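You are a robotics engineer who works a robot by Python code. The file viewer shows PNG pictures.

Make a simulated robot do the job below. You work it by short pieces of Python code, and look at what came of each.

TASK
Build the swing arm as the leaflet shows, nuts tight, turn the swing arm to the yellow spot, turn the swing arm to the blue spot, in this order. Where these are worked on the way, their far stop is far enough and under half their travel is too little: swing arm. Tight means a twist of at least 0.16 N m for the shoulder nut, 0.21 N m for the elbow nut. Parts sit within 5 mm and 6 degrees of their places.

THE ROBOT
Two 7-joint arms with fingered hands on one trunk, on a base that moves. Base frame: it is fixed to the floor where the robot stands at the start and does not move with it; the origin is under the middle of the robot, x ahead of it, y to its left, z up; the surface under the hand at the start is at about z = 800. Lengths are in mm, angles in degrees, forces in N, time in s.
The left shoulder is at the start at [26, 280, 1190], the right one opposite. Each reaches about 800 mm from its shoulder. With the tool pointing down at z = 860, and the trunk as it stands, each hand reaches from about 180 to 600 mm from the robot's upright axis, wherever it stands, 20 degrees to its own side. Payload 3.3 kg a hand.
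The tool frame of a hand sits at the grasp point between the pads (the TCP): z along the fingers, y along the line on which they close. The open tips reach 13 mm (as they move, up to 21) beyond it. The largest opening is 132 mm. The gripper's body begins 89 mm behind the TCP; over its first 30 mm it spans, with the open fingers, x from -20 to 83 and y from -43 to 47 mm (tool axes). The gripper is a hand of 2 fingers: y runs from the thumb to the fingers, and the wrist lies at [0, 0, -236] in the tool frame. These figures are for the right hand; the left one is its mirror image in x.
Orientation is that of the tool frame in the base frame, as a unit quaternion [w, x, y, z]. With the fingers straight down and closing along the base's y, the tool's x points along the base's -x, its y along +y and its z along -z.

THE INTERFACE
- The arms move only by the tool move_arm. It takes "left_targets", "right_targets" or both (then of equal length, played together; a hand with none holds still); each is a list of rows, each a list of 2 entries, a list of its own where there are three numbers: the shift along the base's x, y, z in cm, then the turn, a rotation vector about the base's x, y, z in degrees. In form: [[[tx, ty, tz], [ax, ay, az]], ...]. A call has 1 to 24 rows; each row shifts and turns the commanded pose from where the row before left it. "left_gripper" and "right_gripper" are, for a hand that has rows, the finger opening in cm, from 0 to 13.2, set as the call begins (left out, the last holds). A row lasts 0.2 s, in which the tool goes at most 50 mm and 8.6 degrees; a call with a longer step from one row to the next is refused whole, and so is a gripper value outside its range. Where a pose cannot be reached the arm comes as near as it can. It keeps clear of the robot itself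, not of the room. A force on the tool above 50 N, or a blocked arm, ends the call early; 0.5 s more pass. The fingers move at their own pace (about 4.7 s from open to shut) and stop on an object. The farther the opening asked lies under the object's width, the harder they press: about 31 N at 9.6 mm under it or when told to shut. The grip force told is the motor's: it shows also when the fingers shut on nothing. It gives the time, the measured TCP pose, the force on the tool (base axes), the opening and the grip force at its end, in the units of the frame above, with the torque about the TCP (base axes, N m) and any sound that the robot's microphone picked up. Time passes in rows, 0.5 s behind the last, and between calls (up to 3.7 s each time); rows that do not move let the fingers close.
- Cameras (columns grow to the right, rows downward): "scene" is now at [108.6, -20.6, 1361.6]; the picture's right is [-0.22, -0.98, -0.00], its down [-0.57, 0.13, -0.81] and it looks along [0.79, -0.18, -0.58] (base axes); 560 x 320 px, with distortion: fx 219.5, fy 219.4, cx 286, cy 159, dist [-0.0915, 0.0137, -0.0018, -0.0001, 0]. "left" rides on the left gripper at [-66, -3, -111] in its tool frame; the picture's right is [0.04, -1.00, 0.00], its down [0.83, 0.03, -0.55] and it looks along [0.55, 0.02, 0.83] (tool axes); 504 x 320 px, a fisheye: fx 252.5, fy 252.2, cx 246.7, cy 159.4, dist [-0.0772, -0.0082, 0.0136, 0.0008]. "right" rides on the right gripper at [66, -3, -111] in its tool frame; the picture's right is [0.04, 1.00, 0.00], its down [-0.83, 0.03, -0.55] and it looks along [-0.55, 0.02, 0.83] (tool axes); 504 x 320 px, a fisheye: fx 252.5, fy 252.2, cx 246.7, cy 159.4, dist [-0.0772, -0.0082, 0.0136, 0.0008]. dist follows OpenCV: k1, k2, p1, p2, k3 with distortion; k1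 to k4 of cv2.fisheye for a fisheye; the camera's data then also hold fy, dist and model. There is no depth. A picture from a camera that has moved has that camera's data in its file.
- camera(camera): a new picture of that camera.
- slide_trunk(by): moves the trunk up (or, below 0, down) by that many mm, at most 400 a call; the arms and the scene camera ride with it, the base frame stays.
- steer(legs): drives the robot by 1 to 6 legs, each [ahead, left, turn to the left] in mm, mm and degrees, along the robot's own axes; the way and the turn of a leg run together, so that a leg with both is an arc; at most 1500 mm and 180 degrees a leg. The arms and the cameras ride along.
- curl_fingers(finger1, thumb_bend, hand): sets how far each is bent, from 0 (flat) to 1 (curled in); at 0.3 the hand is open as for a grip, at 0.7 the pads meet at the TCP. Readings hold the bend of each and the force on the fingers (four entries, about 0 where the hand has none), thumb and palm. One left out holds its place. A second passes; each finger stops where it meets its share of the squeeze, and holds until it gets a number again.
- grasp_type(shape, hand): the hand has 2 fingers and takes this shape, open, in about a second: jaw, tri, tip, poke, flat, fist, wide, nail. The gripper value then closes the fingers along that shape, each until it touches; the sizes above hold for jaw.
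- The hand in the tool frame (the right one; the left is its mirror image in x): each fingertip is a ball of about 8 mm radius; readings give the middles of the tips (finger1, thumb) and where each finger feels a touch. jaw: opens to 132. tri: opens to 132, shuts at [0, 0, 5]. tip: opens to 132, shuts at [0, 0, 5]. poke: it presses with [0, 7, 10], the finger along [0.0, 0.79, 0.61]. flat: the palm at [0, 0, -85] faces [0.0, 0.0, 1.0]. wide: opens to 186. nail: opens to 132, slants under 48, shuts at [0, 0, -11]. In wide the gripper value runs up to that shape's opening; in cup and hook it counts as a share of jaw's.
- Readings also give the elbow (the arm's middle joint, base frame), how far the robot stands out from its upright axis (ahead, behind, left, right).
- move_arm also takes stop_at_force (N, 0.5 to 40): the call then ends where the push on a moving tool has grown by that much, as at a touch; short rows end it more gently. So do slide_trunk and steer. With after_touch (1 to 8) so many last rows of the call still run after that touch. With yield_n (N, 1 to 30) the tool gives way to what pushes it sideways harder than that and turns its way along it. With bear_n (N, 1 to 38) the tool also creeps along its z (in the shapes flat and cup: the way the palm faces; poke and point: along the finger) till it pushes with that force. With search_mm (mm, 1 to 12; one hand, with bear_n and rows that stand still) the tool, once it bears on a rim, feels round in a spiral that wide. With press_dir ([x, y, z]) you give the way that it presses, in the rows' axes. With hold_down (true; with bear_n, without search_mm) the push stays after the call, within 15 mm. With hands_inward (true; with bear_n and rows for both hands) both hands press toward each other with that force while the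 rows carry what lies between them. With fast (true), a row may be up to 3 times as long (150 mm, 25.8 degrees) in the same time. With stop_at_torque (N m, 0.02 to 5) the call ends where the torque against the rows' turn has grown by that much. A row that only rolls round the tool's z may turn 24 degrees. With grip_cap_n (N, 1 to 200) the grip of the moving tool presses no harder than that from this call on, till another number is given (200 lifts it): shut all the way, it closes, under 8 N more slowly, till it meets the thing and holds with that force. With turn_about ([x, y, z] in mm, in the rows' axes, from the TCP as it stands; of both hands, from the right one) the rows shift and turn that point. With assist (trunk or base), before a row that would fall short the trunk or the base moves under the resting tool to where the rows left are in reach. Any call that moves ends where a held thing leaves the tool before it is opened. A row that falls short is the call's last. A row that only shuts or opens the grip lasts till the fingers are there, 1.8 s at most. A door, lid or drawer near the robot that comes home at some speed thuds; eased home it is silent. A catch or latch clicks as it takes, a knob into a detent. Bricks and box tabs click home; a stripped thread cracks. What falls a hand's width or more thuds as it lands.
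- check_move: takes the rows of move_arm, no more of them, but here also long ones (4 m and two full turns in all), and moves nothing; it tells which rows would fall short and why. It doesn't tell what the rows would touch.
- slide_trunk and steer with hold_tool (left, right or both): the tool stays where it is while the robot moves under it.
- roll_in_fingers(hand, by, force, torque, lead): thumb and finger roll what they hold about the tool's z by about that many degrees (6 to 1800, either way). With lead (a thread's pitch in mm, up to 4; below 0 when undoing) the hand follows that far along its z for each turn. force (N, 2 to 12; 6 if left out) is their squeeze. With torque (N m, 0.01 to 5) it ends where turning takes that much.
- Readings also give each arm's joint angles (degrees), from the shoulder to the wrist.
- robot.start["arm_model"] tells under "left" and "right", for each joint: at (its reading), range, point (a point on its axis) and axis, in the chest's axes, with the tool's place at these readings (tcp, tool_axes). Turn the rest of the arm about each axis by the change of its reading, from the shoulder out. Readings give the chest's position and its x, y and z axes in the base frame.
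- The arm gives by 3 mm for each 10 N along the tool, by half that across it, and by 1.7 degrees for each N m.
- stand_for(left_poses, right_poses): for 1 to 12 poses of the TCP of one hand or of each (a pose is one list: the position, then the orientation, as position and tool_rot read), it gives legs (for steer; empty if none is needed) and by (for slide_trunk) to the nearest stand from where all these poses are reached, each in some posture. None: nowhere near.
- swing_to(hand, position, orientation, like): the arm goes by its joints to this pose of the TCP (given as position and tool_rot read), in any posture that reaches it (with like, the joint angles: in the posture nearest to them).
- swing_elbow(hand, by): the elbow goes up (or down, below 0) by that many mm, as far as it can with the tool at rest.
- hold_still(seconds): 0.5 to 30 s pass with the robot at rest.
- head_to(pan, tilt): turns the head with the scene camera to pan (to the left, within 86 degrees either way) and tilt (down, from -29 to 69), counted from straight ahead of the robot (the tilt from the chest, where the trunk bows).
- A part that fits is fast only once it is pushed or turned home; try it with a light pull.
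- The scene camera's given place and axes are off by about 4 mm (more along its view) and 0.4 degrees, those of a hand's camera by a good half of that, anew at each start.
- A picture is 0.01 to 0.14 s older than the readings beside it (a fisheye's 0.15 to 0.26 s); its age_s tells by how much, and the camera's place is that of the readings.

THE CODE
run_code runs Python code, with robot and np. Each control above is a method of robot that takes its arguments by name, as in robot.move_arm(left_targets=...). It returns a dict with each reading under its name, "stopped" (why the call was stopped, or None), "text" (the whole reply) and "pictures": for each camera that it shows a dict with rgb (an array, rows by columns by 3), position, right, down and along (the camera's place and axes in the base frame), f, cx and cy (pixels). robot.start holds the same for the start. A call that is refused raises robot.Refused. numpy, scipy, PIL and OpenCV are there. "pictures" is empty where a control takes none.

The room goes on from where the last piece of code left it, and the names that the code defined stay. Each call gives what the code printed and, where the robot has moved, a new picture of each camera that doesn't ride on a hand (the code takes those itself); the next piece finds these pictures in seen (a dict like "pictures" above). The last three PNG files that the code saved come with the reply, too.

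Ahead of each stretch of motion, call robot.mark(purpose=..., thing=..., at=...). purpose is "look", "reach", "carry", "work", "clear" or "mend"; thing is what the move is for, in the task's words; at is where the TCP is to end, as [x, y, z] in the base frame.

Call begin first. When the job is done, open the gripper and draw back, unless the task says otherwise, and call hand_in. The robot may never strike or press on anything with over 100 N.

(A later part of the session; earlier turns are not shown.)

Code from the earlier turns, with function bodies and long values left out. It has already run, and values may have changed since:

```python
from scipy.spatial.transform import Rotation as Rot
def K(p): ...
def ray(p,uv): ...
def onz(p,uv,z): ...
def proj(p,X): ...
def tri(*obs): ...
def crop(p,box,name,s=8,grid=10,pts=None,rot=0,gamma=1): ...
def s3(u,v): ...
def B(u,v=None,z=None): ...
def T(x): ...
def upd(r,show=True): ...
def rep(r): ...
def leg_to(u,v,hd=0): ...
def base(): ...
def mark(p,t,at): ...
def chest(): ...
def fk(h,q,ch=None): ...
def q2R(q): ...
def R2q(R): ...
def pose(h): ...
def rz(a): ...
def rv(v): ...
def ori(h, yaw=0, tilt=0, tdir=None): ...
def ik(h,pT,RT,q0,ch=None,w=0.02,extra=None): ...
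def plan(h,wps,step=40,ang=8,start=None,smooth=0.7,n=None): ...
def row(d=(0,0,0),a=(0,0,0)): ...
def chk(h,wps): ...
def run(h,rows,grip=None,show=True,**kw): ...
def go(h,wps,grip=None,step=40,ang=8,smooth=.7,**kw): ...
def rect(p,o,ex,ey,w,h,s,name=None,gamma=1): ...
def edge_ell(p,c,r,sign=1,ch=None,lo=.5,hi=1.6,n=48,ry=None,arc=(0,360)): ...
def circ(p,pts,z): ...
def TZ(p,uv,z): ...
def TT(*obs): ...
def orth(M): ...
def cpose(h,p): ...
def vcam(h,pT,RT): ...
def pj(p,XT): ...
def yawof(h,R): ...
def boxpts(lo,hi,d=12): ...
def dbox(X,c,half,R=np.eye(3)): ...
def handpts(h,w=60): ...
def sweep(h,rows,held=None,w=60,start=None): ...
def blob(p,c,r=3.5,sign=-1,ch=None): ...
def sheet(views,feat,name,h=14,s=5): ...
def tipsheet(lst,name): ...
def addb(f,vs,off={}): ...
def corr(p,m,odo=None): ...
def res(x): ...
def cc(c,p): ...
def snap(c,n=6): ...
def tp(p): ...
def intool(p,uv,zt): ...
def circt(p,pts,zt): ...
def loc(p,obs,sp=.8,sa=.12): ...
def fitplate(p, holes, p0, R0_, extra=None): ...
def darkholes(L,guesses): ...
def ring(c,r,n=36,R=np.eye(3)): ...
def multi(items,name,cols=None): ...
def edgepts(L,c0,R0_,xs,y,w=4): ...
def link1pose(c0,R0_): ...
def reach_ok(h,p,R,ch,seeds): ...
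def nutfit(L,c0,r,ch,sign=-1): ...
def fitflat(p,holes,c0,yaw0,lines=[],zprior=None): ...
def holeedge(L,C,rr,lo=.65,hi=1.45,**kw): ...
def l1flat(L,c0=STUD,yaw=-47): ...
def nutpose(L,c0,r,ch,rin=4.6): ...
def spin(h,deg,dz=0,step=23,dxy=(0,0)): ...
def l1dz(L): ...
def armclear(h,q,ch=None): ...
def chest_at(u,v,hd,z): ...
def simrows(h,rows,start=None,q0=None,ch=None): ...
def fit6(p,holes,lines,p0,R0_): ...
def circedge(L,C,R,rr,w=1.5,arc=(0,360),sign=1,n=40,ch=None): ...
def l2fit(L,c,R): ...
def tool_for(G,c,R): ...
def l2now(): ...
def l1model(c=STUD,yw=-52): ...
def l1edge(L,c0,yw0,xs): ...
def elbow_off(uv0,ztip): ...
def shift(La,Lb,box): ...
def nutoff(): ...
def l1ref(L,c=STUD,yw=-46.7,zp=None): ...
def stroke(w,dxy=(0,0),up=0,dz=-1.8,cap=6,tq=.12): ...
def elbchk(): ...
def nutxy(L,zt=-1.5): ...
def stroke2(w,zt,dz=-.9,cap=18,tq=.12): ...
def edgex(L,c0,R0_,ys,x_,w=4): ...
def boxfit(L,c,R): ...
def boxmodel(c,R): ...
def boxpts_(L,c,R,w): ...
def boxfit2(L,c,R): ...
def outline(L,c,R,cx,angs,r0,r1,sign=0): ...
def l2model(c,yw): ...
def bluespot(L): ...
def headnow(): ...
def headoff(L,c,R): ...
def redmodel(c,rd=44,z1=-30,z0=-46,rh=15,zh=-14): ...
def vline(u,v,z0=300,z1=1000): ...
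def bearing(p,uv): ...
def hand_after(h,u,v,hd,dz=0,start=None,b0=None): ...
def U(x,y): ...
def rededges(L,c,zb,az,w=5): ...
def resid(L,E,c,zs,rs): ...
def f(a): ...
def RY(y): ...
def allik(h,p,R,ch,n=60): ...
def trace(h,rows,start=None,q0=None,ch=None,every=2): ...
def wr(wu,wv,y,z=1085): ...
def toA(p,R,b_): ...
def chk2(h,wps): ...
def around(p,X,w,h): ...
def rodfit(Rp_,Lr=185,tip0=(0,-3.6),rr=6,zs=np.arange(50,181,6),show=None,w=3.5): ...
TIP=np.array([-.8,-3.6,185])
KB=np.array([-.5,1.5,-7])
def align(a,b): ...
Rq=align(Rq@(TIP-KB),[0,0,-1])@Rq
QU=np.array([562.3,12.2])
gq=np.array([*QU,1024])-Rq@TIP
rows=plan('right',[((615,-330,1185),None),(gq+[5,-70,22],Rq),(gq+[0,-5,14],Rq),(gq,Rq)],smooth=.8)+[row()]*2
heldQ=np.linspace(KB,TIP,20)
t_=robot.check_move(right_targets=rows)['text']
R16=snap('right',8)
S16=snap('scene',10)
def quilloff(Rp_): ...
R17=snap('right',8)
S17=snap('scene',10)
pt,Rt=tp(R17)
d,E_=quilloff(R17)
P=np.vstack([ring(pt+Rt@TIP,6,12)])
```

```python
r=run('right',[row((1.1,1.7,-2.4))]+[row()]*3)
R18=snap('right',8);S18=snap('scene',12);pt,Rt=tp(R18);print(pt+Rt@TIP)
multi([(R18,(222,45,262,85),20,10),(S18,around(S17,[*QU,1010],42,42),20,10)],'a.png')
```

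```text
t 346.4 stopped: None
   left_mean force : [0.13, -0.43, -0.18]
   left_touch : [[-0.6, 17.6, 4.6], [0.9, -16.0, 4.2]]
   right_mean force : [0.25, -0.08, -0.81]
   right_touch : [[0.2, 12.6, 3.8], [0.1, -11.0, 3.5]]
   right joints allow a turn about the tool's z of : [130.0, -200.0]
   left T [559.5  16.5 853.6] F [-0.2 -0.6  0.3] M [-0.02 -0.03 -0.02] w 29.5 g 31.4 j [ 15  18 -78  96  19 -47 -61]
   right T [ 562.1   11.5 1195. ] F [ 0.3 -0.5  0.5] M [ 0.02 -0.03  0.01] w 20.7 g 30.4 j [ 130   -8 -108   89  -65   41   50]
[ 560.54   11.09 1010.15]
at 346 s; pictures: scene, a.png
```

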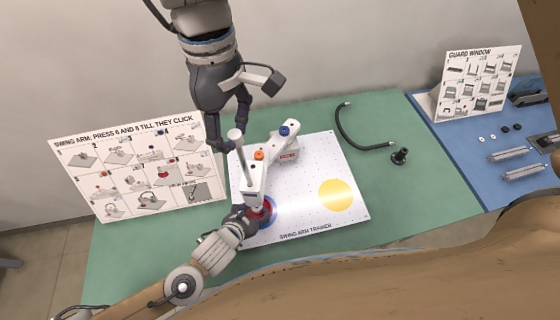

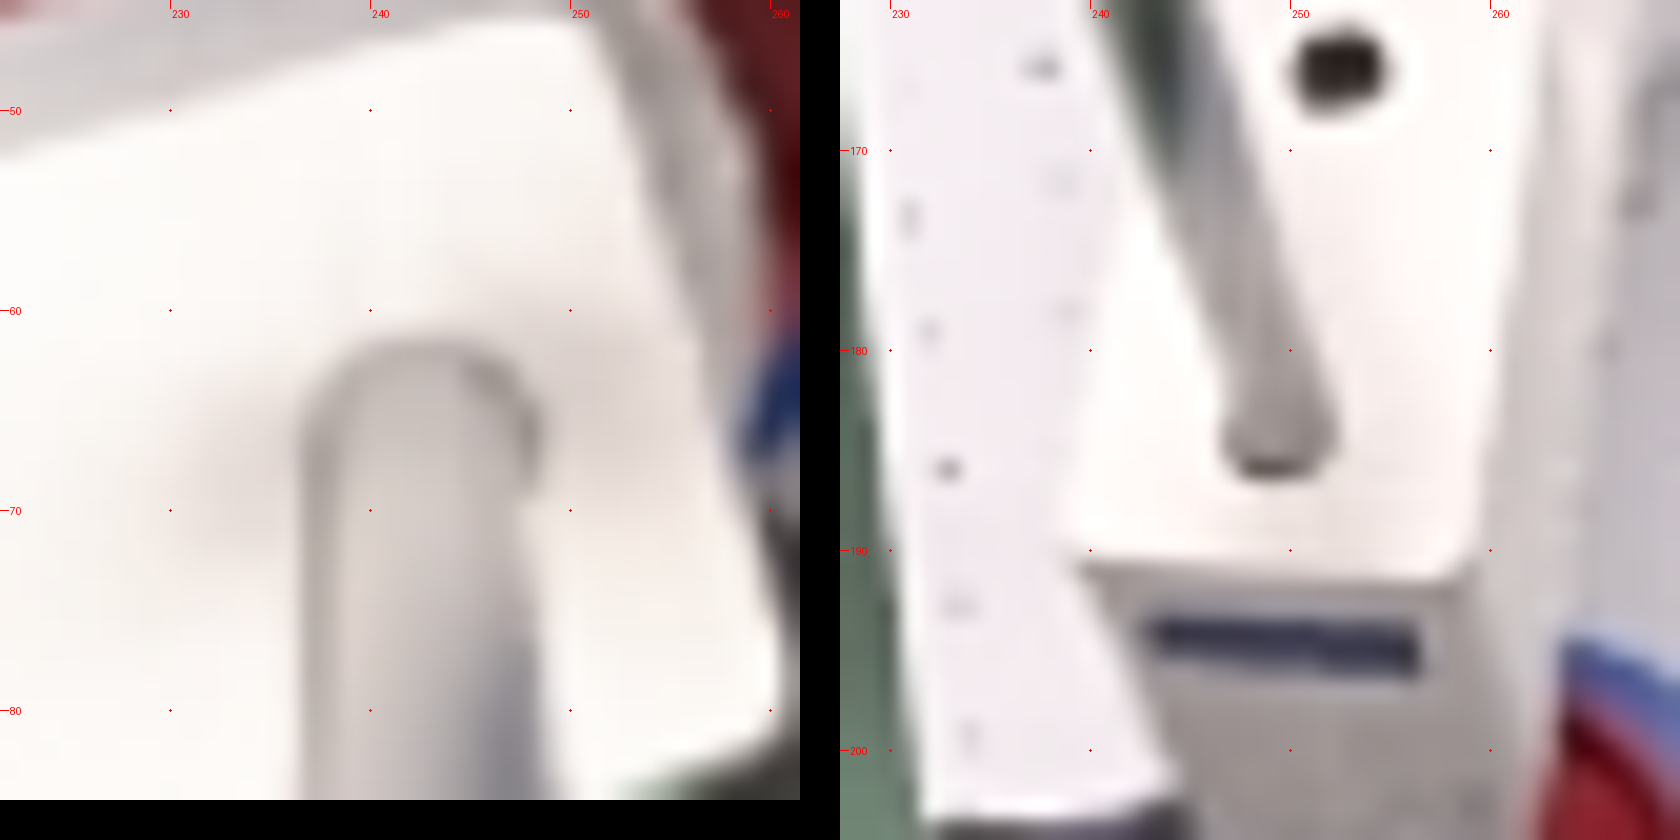

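```python
r=run('right',[row((-.4,.3,-.5))]+[row((0,0,-1))]*4+[row((0,0,-2))]*2+[row((0,0,-4))]*8,stop_at_force=3)
R19=snap('right',8);S19=snap('scene',12);pt,Rt=tp(R19);print(pt+Rt@TIP)
multi([(R19,(212,45,272,105),14,10),(S19,around(S17,[*QU,1010],42,42),20,10)],'a.png')
```

```text
t 349.8 stopped: None
   left_touch : [[-0.3, 16.5, 4.4], [0.1, -16.2, 4.7]]
   right_touch : [[0.3, 12.7, 3.8], [-0.2, -11.4, 4.1]]
   right joints allow a turn about the tool's z of : [120.0, -130.0]
   left T [559.5  16.5 853.5] F [ 0.1 -0.9 -0.8] M [ 0.02 -0.01  0.01] w 29.5 g 30.8 j [ 15  18 -78  96  19 -47 -61]
   right T [ 562.6   11.6 1152.7] F [-0.6 -0.2 -1.7] M [ 0.03 -0.03  0.01] w 20.8 g 31.4 j [ 124   -9 -109   91  -64   34   53]
[561.2   12.32 967.48]
at 350 s; pictures: scene, a.png
```

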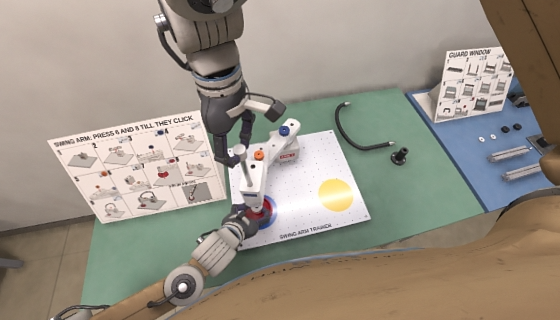

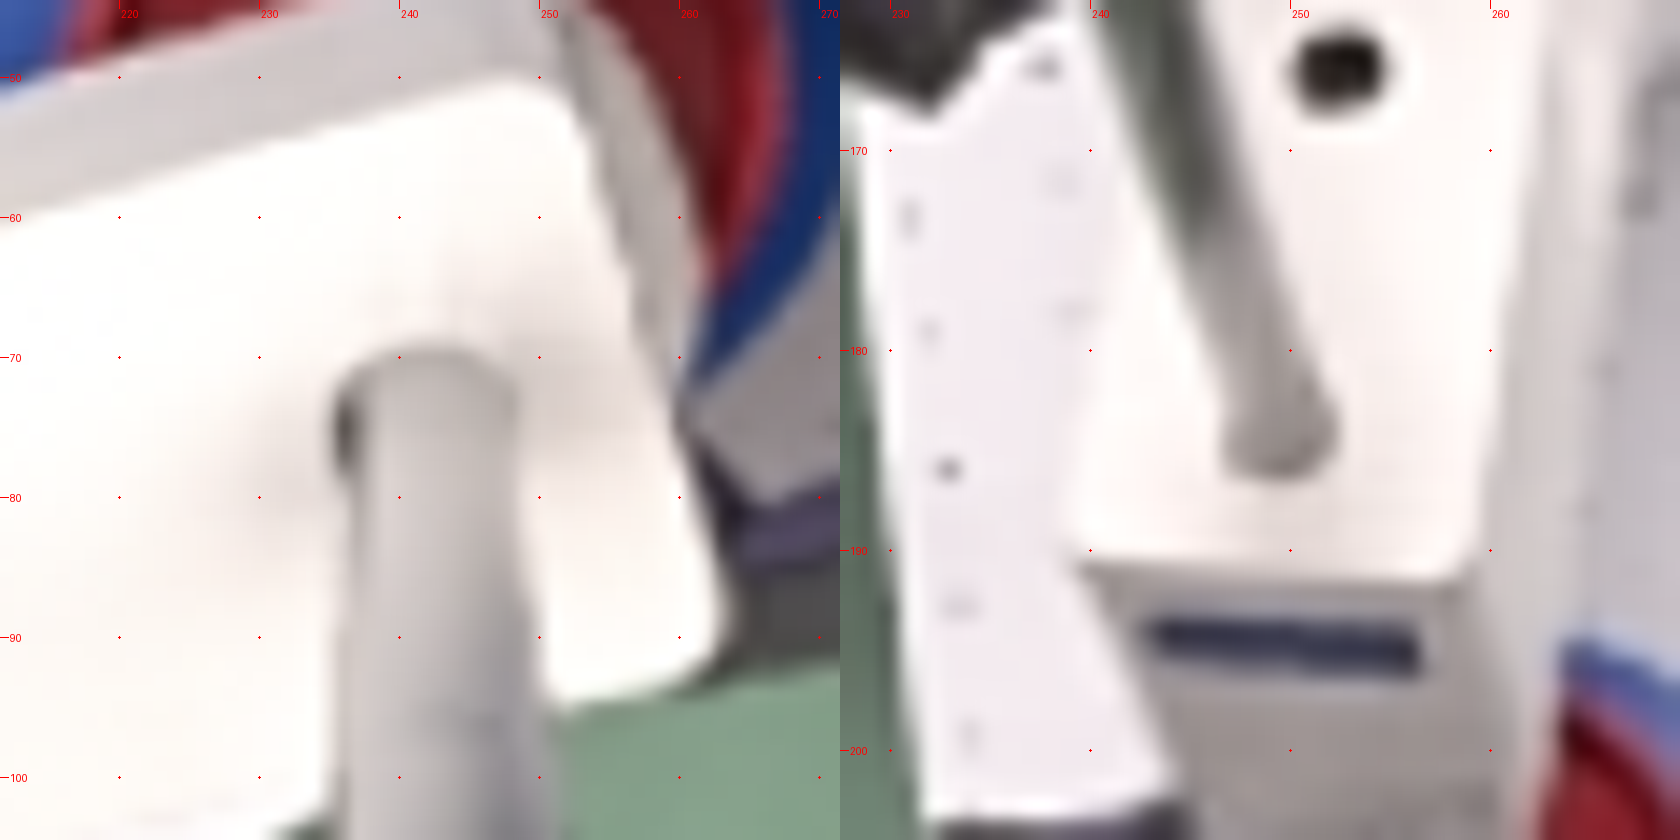

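```python
r=run('right',[row((.25,-.12,-5))]*2+[row((0,0,-5))]*18+[row((0,0,-3.5)),row(),row()],stop_at_force=3)
R20=snap('right',8);L76=snap('left',8);S20=snap('scene',12);pt,Rt=tp(R20);print(pt+Rt@TIP)
multi([(L76,(180,110,300,300),5,10,None,180),(R20,(202,55,292,155),9,10)],'a.png')
```

```text
t 354.6 stopped: None
   left_mean force : [0.03, -0.2, -0.73]
   left_touch : [[0.2, 17.1, 4.1], [-0.4, -16.6, 3.8]]
   right_mean force : [-0.18, -0.08, -1.06]
   right_touch : [[0.3, 13.2, 3.7], [0.1, -11.5, 4.0]]
   right joints allow a turn about the tool's z of : [130.0, -60.0]
   left T [559.4  16.6 853.6] F [-0.3 -0.1  0.9] M [0.01 0.01 0.02] w 29.5 g 31.2 j [ 15  18 -78  96  19 -47 -61]
   right T [ 562.2   12.3 1049. ] F [-0.   0.1 -1.4] M [-0.02 -0.03 -0.02] w 20.8 g 31.1 j [ 112  -12 -117   92  -57   21   54]
[561.58  12.33 866.66]
at 355 s; pictures: scene, a.png
```

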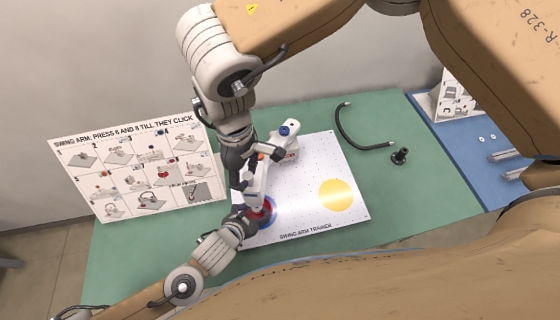

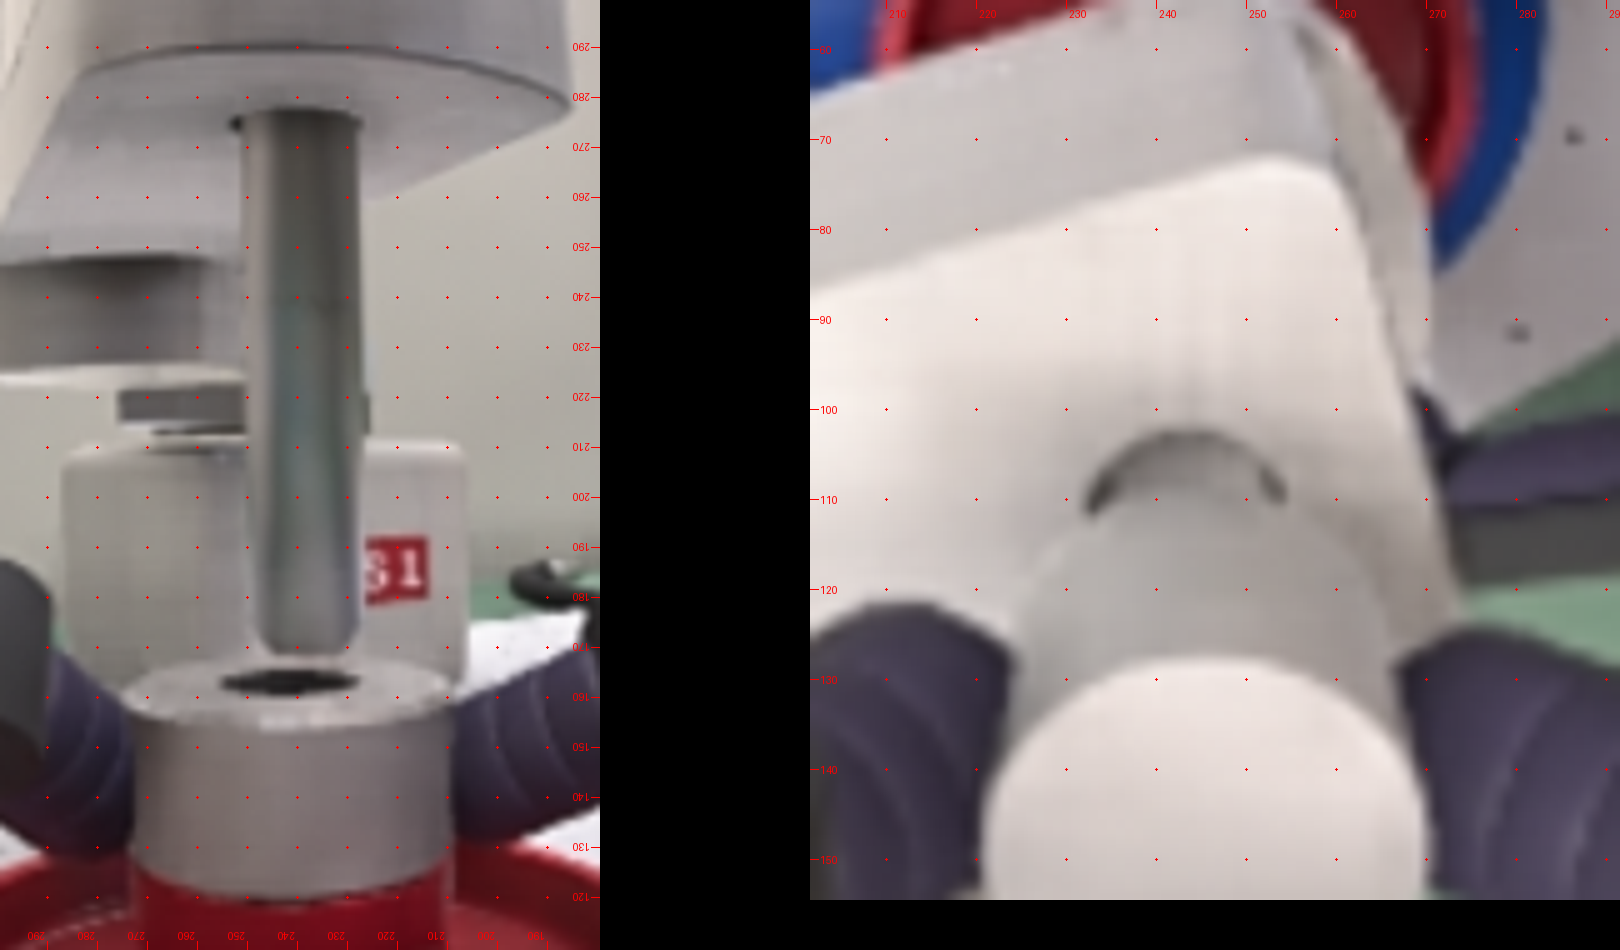

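```python
Lr=[row((-.6,-1.45,0))]+[row()]*10
Rr_=[row((0,0,-.7))]*3+[row((0,0,-1))]*8
r=upd(robot.move_arm(left_targets=Lr,right_targets=Rr_,stop_at_force=3))
L77=snap('left',8);R21=snap('right',8);pt,Rt=tp(R21);print(pt+Rt@TIP)
multi([(L77,(180,110,300,300),5,10,None,180),(R21,(202,55,292,155),9,10)],'a.png')
```

```text
t 356.5 stopped: stopped in row 7 (right hand): the force on the tool changed by as much as was asked; the commanded pose now lies on the row's line, as far along as the tool got
   left_touch : [[-0.3, 16.9, 3.3], [0.9, -15.8, 4.7]]
   right_touch : [[0.0, 13.2, 4.2], [0.4, -11.3, 3.6]]
   left joints allow a turn about the tool's z of : [200.0, -130.0]
   right joints allow a turn about the tool's z of : [130.0, -60.0]
   stopped in row 7 (right hand) : the force on the tool changed by as much as was asked; the commanded pose now lies on the row's line, as far along as the tool got
   left T [559.2  15.8 852.8] F [0.4 0.2 1.2] M [ 0.05 -0.03  0.01] w 29.5 g 30.8 j [ 15  18 -79  96  19 -47 -61]
   right T [ 562.5   10.5 1046.9] F [-0.2 -0.1  1.8] M [ 0.03  0.03 -0.01] w 20.7 g 31.7 j [ 111  -12 -117   91  -57   21   54]
[561.61  11.05 861.71]
at 356 s; pictures: scene, a.png
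```

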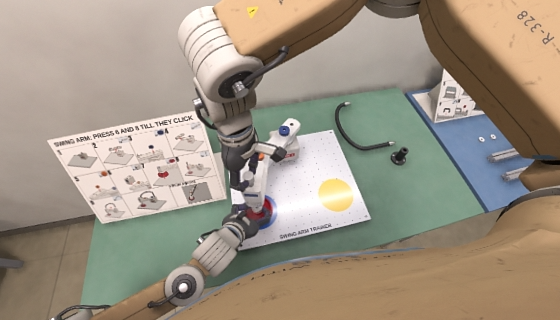

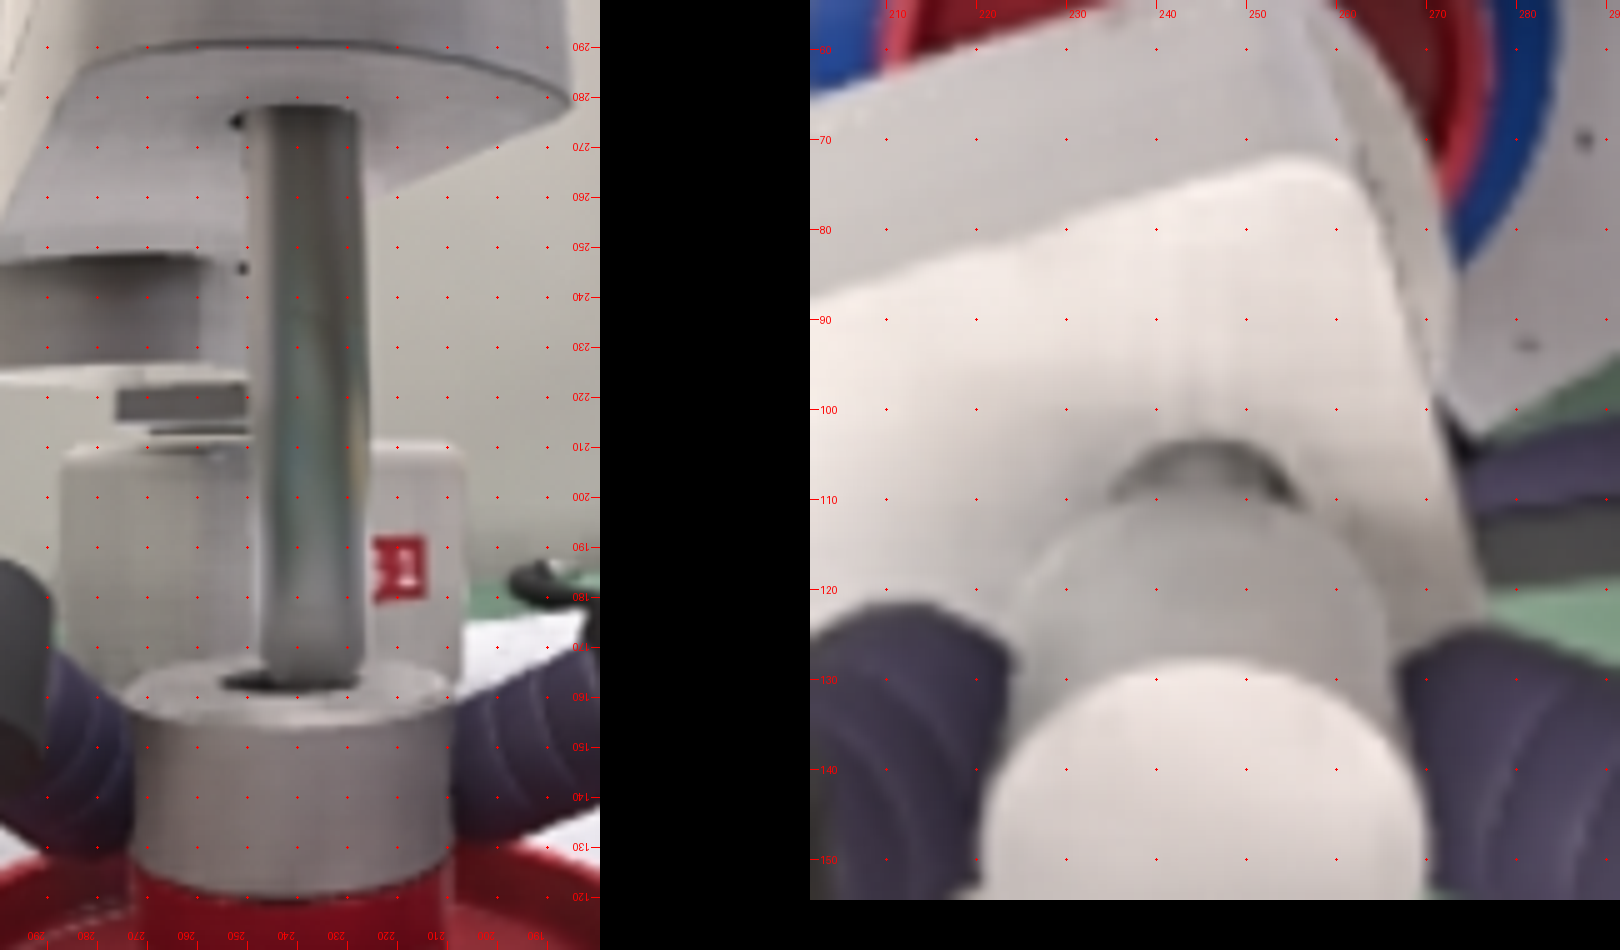

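```python
r=upd(robot.move_arm(left_targets=[row((-.7,-1.1,.2))]+[row()]*3,right_targets=[row((-.4,1.0,.8))]+[row()]*3))
L78=snap('left',8);R22=snap('right',8);pt,Rt=tp(R22);print(pt+Rt@TIP)
multi([(L78,(180,110,300,300),5,10,None,180),(R22,(202,55,292,155),9,10)],'a.png')
```

```text
t 357.9 stopped: None
   left_mean force : [-0.23, 0.01, -1.17]
   left_touch : [[-0.5, 17.4, 4.0], [0.3, -16.2, 4.0]]
   right_mean force : [0.02, -0.33, -0.73]
   right_touch : [[0.4, 12.3, 3.4], [0.0, -10.6, 3.8]]
   left joints allow a turn about the tool's z of : [200.0, -130.0]
   right joints allow a turn about the tool's z of : [130.0, -60.0]
   left T [558.7  13.6 854.1] F [-0.8 -0.2 -1.1] M [ 0.03 -0.    0.  ] w 29.5 g 30.9 j [ 15  17 -79  96  19 -48 -61]
   right T [ 562.9   11.7 1047. ] F [-0.5 -0.1 -0.7] M [-0.   -0.02  0.02] w 20.5 g 30.8 j [ 111  -12 -117   91  -57   21   54]
[562.48  12.94 862.29]
at 358 s; pictures: scene, a.png
```

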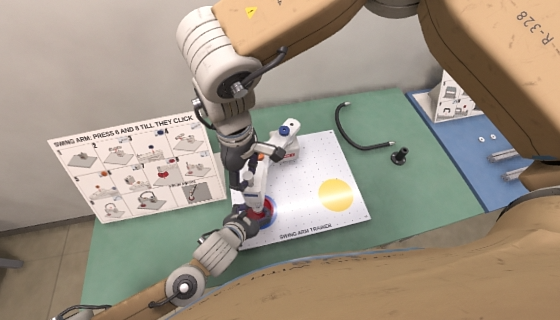

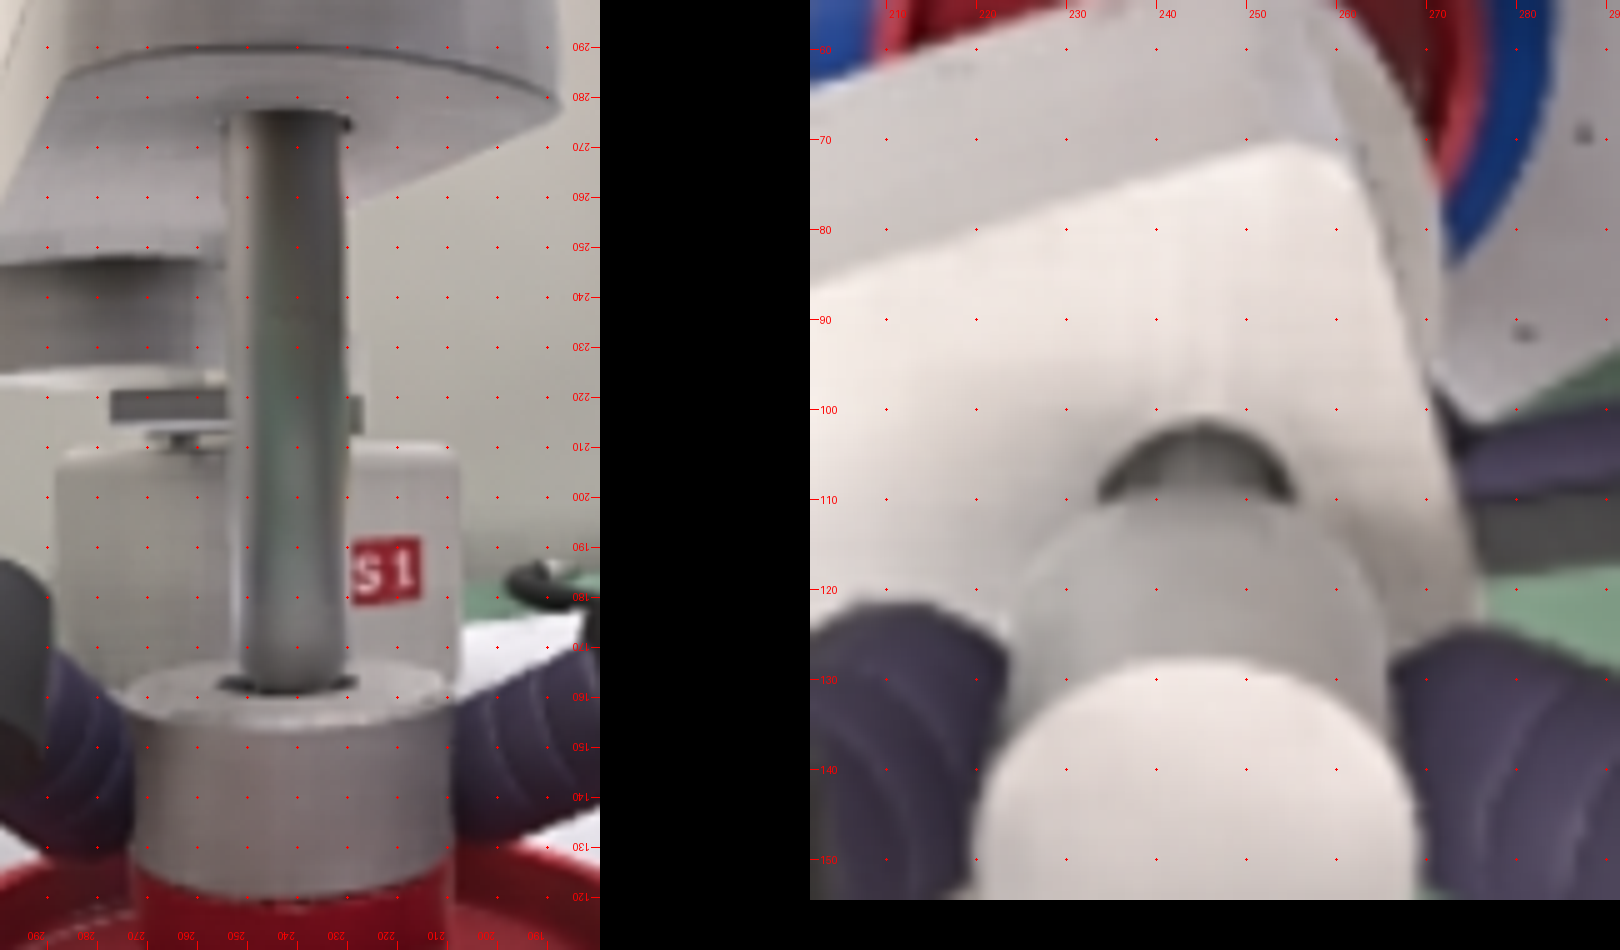

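```python
mark('work','quill',[*QU,1027])
r=run('right',[row((0,0,-1))]*4+[row((0,0,-1.5))]*12,stop_at_force=4)
L79=snap('left',8);R23=snap('right',8);pt,Rt=tp(R23);print(pt+Rt@TIP)
multi([(L79,(180,110,300,300),5,10,None,180),(R23,(202,55,292,155),9,10)],'a.png')
```

```text
t 361.6 stopped: stopped in row 16 (right hand): the force on the tool changed by as much as was asked; the commanded pose now lies on the row's line, as far along as the tool got
   left_touch : [[0.1, 17.2, 3.5], [0.7, -15.2, 4.2]]
   right_touch : [[0.2, 12.3, 4.1], [-0.5, -10.9, 4.6]]
   right joints allow a turn about the tool's z of : [130.0, -50.0]
   heard : snap
   stopped in row 16 (right hand) : the force on the tool changed by as much as was asked; the commanded pose now lies on the row's line, as far along as the tool got
   left T [558.6  13.7 853.6] F [-0.1  0.4 -1.1] M [-0.02 -0.01 -0.01] w 29.8 g 31.2 j [ 15  17 -79  96  19 -47 -61]
   right T [ 564.7   12.3 1029.2] F [-0.2 -0.6 -0.6] M [-0.05 -0.05  0.04] w 20.7 g 31.0 j [ 109  -12 -118   90  -56   19   54]
[562.02  11.56 843.73]
at 362 s; pictures: scene, a.png
```

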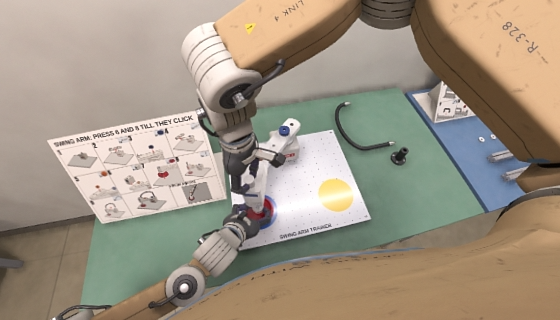

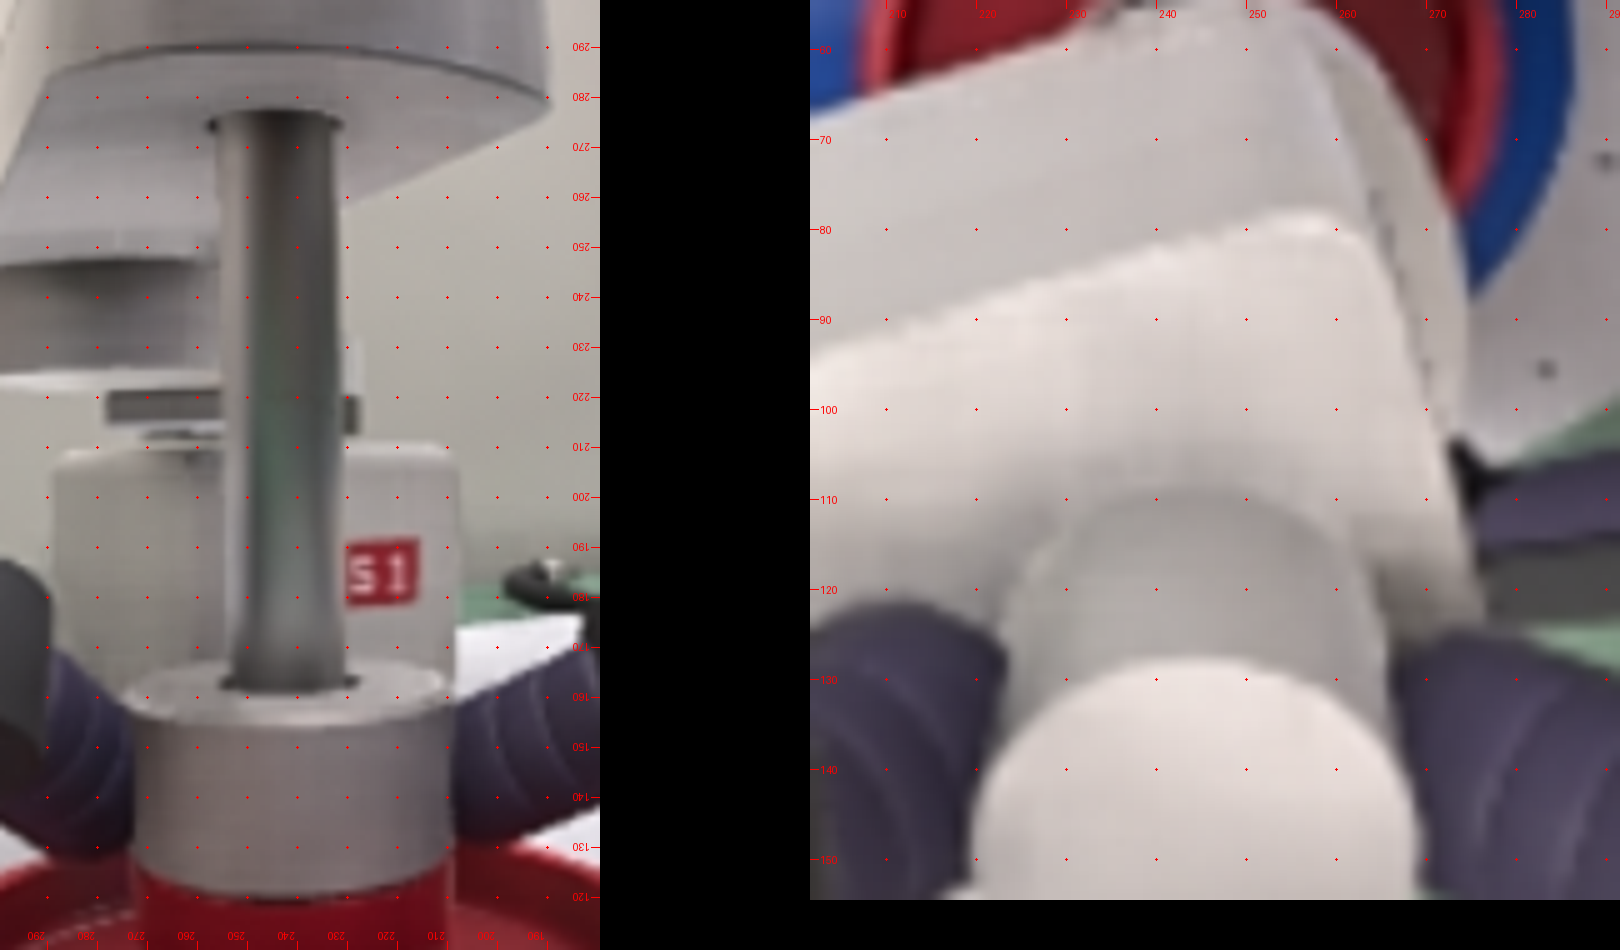

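```python
r=run('right',[row((0,0,-.7))]*10,stop_at_force=12)
L80=snap('left',6)
r=run('right',[row((0,0,.9))]*9+[row()]*3)
L81=snap('left',6)
multi([(L80,(140,20,340,300),4,10,None,180),(L81,(140,20,340,300),4,10,None,180)],'a.png')
```

```text
t 363.8 stopped: stopped in row 8 (right hand): the force on the tool changed by as much as was asked; the commanded pose now lies on the row's line, as far along as the tool got
   left_touch : [[0.1, 17.5, 4.3], [0.3, -15.4, 3.8]]
   right_touch : [[0.6, 12.4, 4.0], [0.0, -10.9, 3.6]]
   right joints allow a turn about the tool's z of : [130.0, -50.0]
   stopped in row 8 (right hand) : the force on the tool changed by as much as was asked; the commanded pose now lies on the row's line, as far along as the tool got
   left T [557.9  13.7 853.3] F [0.3 0.1 0. ] M [ 0.   -0.02  0.01] w 29.8 g 31.0 j [ 15  17 -79  96  19 -47 -61]
   right T [ 561.8   11.8 1028.4] F [ 0.1 -0.8  1.2] M [-0.05 -0.08 -0.01] w 20.6 g 31.3 j [ 108  -12 -118   90  -57   18   54]
t 366.2 stopped: None
   left_mean force : [0.03, 0.29, 0.72]
   left_touch : [[-0.3, 17.4, 4.2], [0.0, -15.2, 4.4]]
   right_mean force : [0.71, -0.78, -1.55]
   right_touch : [[0.4, 12.6, 4.5], [-0.4, -11.4, 4.6]]
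   right joints allow a turn about the tool's z of : [130.0, -60.0]
   heard : pop
   left T [557.8  13.9 853.1] F [-0.6  0.7 -0.8] M [ 0.05 -0.02 -0.02] w 29.9 g 31.5 j [ 15  17 -79  96  20 -47 -61]
   right T [ 561.7   11.7 1035.8] F [ 1.2 -0.4 -1.4] M [-0.06 -0.11  0.01] w 20.4 g 31.0 j [ 109  -12 -118   91  -57   19   54]
at 366 s; pictures: scene, a.png
```

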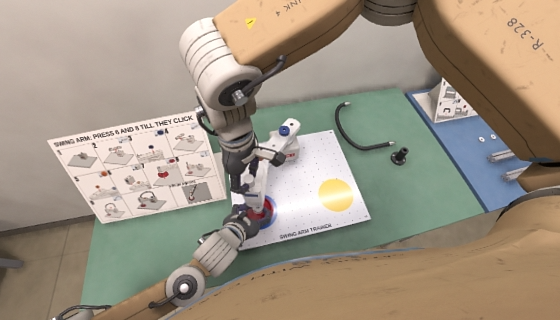

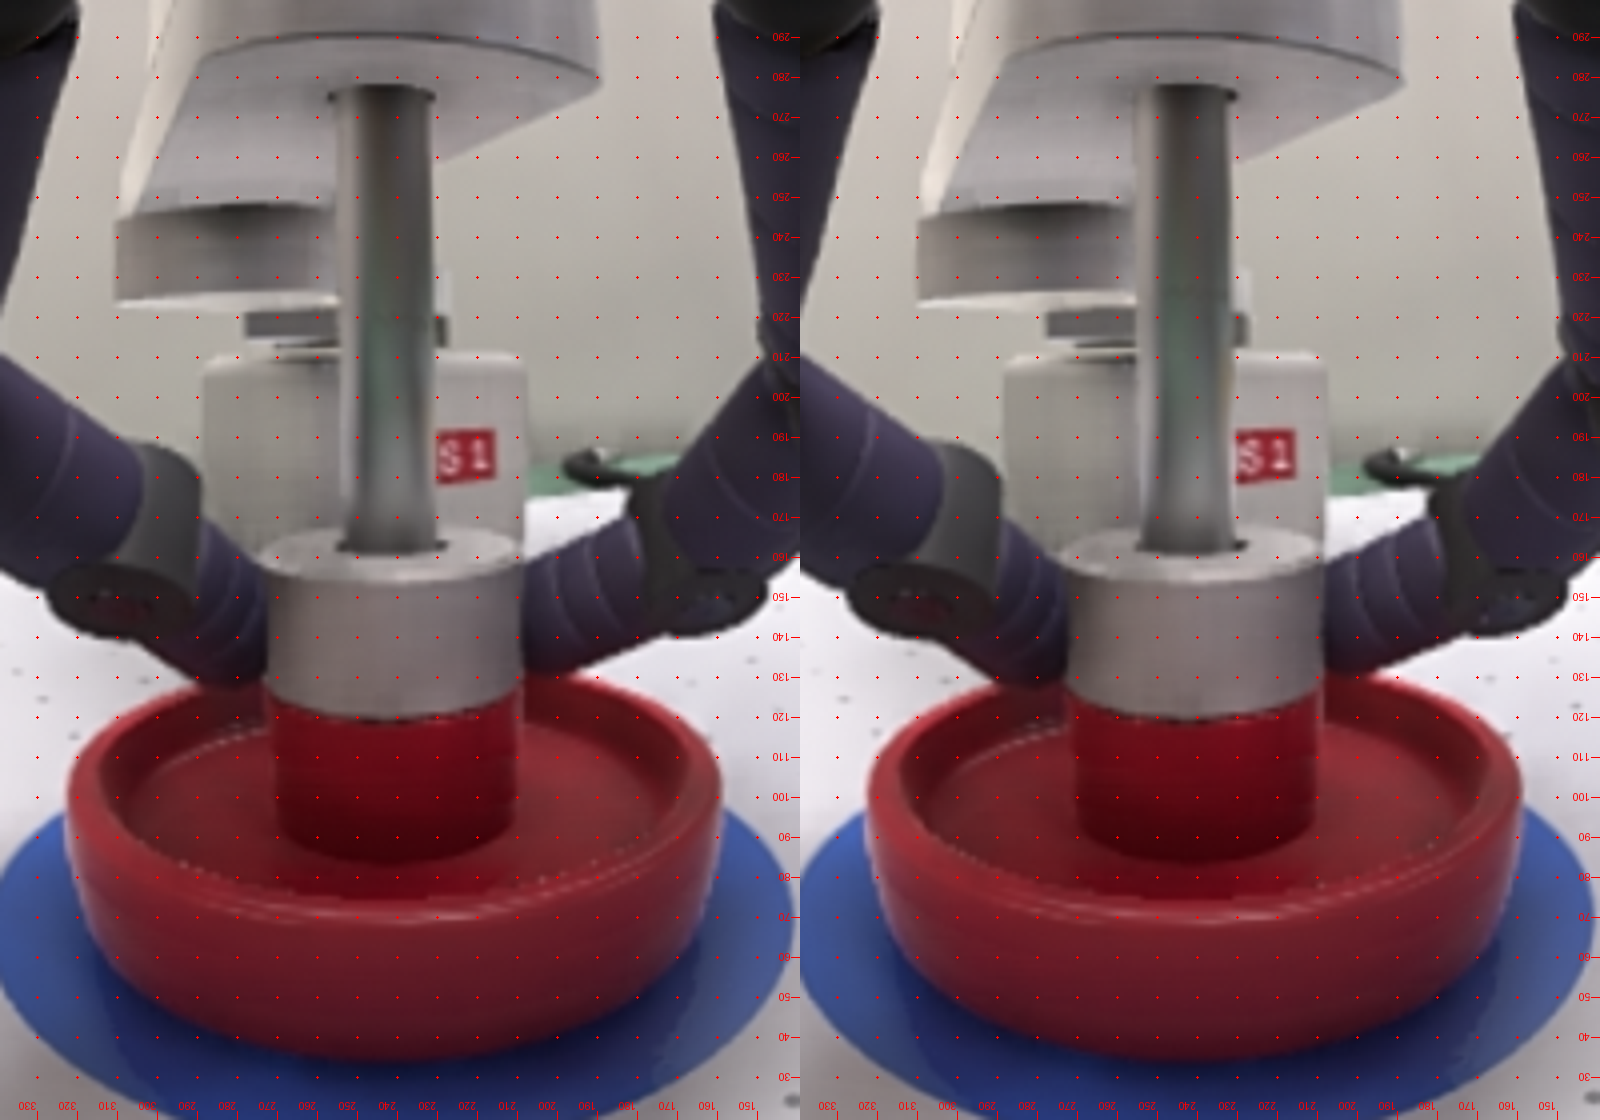

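```python
R24=snap('right',8);S21=snap('scene',12)
multi([(R23,(90,30,330,200),3,10),(R24,(90,30,330,200),3,10),(S20,(215,150,295,214),9,10),(S21,(215,150,295,214),9,10)],'a.png',2)
for p in(R20,R22,R23,R24):
    print(circ(p,circedge(p,np.array([609.6,-2.5,1009.5]),np.eye(3),6.3,w=4,sign=1),1009.5),tp(p)[0])
```

```text
[610.3   -2.64   5.23] [ 562.08   12.03 1051.7 ]
[609.02  -2.52   5.78] [ 562.87   12.6  1047.33]
[608.32  -3.46   6.1 ] [ 562.42   11.42 1028.76]
[608.19  -3.82   6.17] [ 560.69   10.84 1036.31]
at 366 s; pictures: a.png
```

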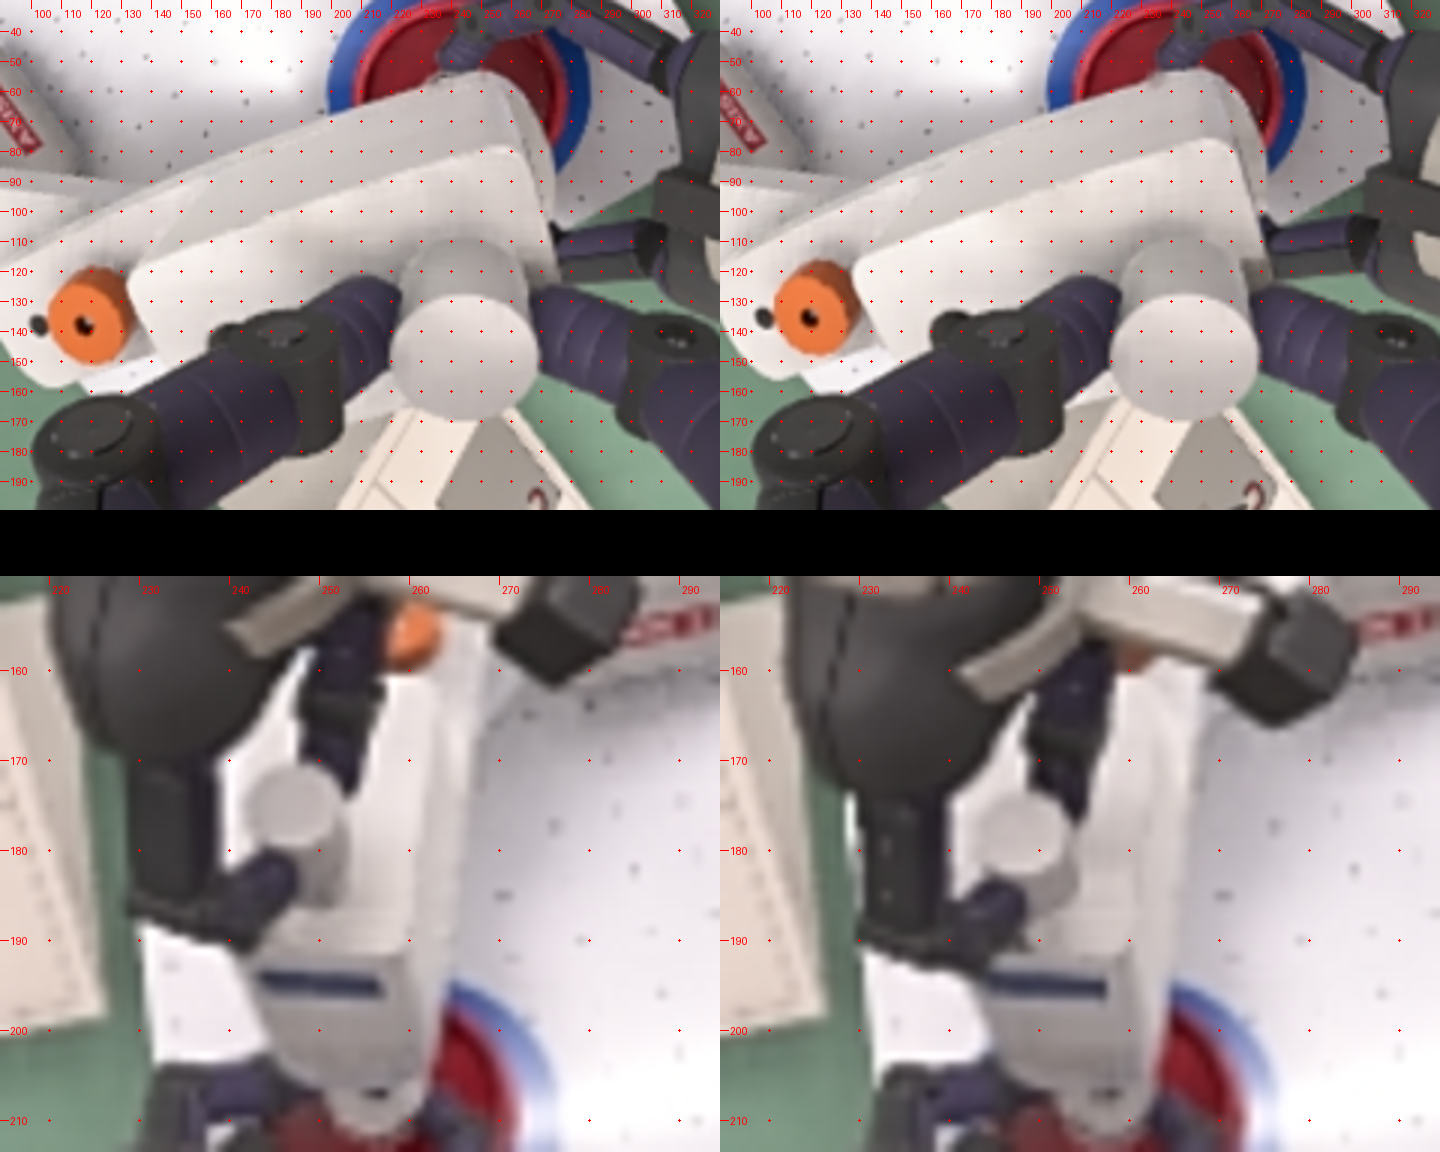

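```python
mark('mend','quill',[*QU,1028])
r=run('right',[row((.1,-.5,4.5)),row((0,0,4.5)),row((0,0,4.5)),row(),row()])
L82=snap('left',6)
multi([(L82,(180,110,300,300),5,10,None,180)],'a.png')
```

```text
t 367.3 stopped: None
   left_mean force : [-0.31, 0.16, -0.27]
   left_touch : [[0.2, 18.0, 3.9], [-0.6, -15.2, 4.5]]
   right_mean force : [0.13, -0.69, -0.67]
   right_touch : [[0.3, 11.8, 3.6], [0.0, -11.0, 4.1]]
   right joints allow a turn about the tool's z of : [130.0, -60.0]
   left T [557.8  13.6 853.1] F [ 0.3 -0.  -0.5] M [ 0.02 -0.01 -0.03] w 29.8 g 31.0 j [ 15  17 -79  96  20 -47 -61]
   right T [ 562.    11.1 1048.9] F [ 0.2 -0.7 -1.1] M [-0.07 -0.07  0.01] w 20.4 g 31.2 j [ 111  -12 -116   91  -58   21   54]
at 367 s; pictures: scene, a.png
```

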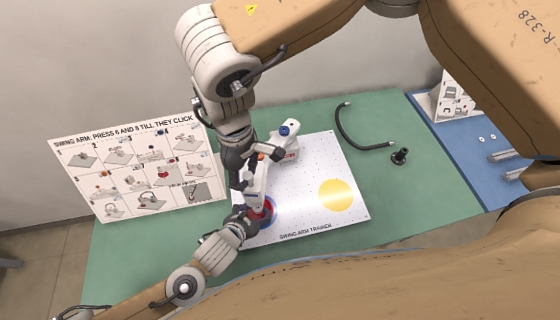

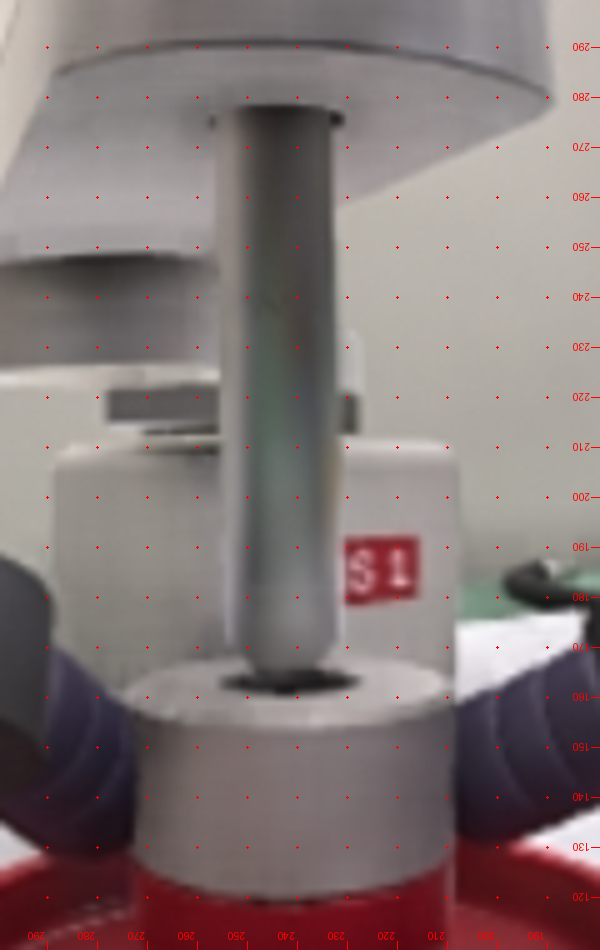

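```python
mark('work','quill',[*QU,1028])
r=run('right',[row((-.1,-.4,-1))]+[row((0,0,-1.5))]*3+[row((0,0,-2.5))]*4+[row((0,0,-1))]*11,stop_at_force=10)
L83=snap('left',6)
multi([(L83,(180,110,300,300),5,10,None,180)],'a.png')
```

```text
t 371.6 stopped: stopped in row 19 (right hand): the force on the tool changed by as much as was asked; the commanded pose now lies on the row's line, as far along as the tool got
   left_touch : [[-0.4, 16.6, 3.2], [-0.1, -15.0, 4.3]]
   right_touch : [[0.2, 12.7, 3.9], [-0.4, -10.9, 4.5]]
   right joints allow a turn about the tool's z of : [130.0, -60.0]
   heard : snap
   stopped in row 19 (right hand) : the force on the tool changed by as much as was asked; the commanded pose now lies on the row's line, as far along as the tool got
   left T [558.   13.7 853.2] F [0.9 0.3 0.4] M [ 0.04 -0.02 -0.02] w 29.8 g 30.6 j [ 15  17 -79  96  19 -47 -61]
   right T [ 561.5   11.3 1028.5] F [-0.1 -0.   2.5] M [-0.09 -0.08  0.02] w 20.8 g 30.7 j [ 108  -12 -118   90  -57   18   53]
at 372 s; pictures: scene, a.png
```

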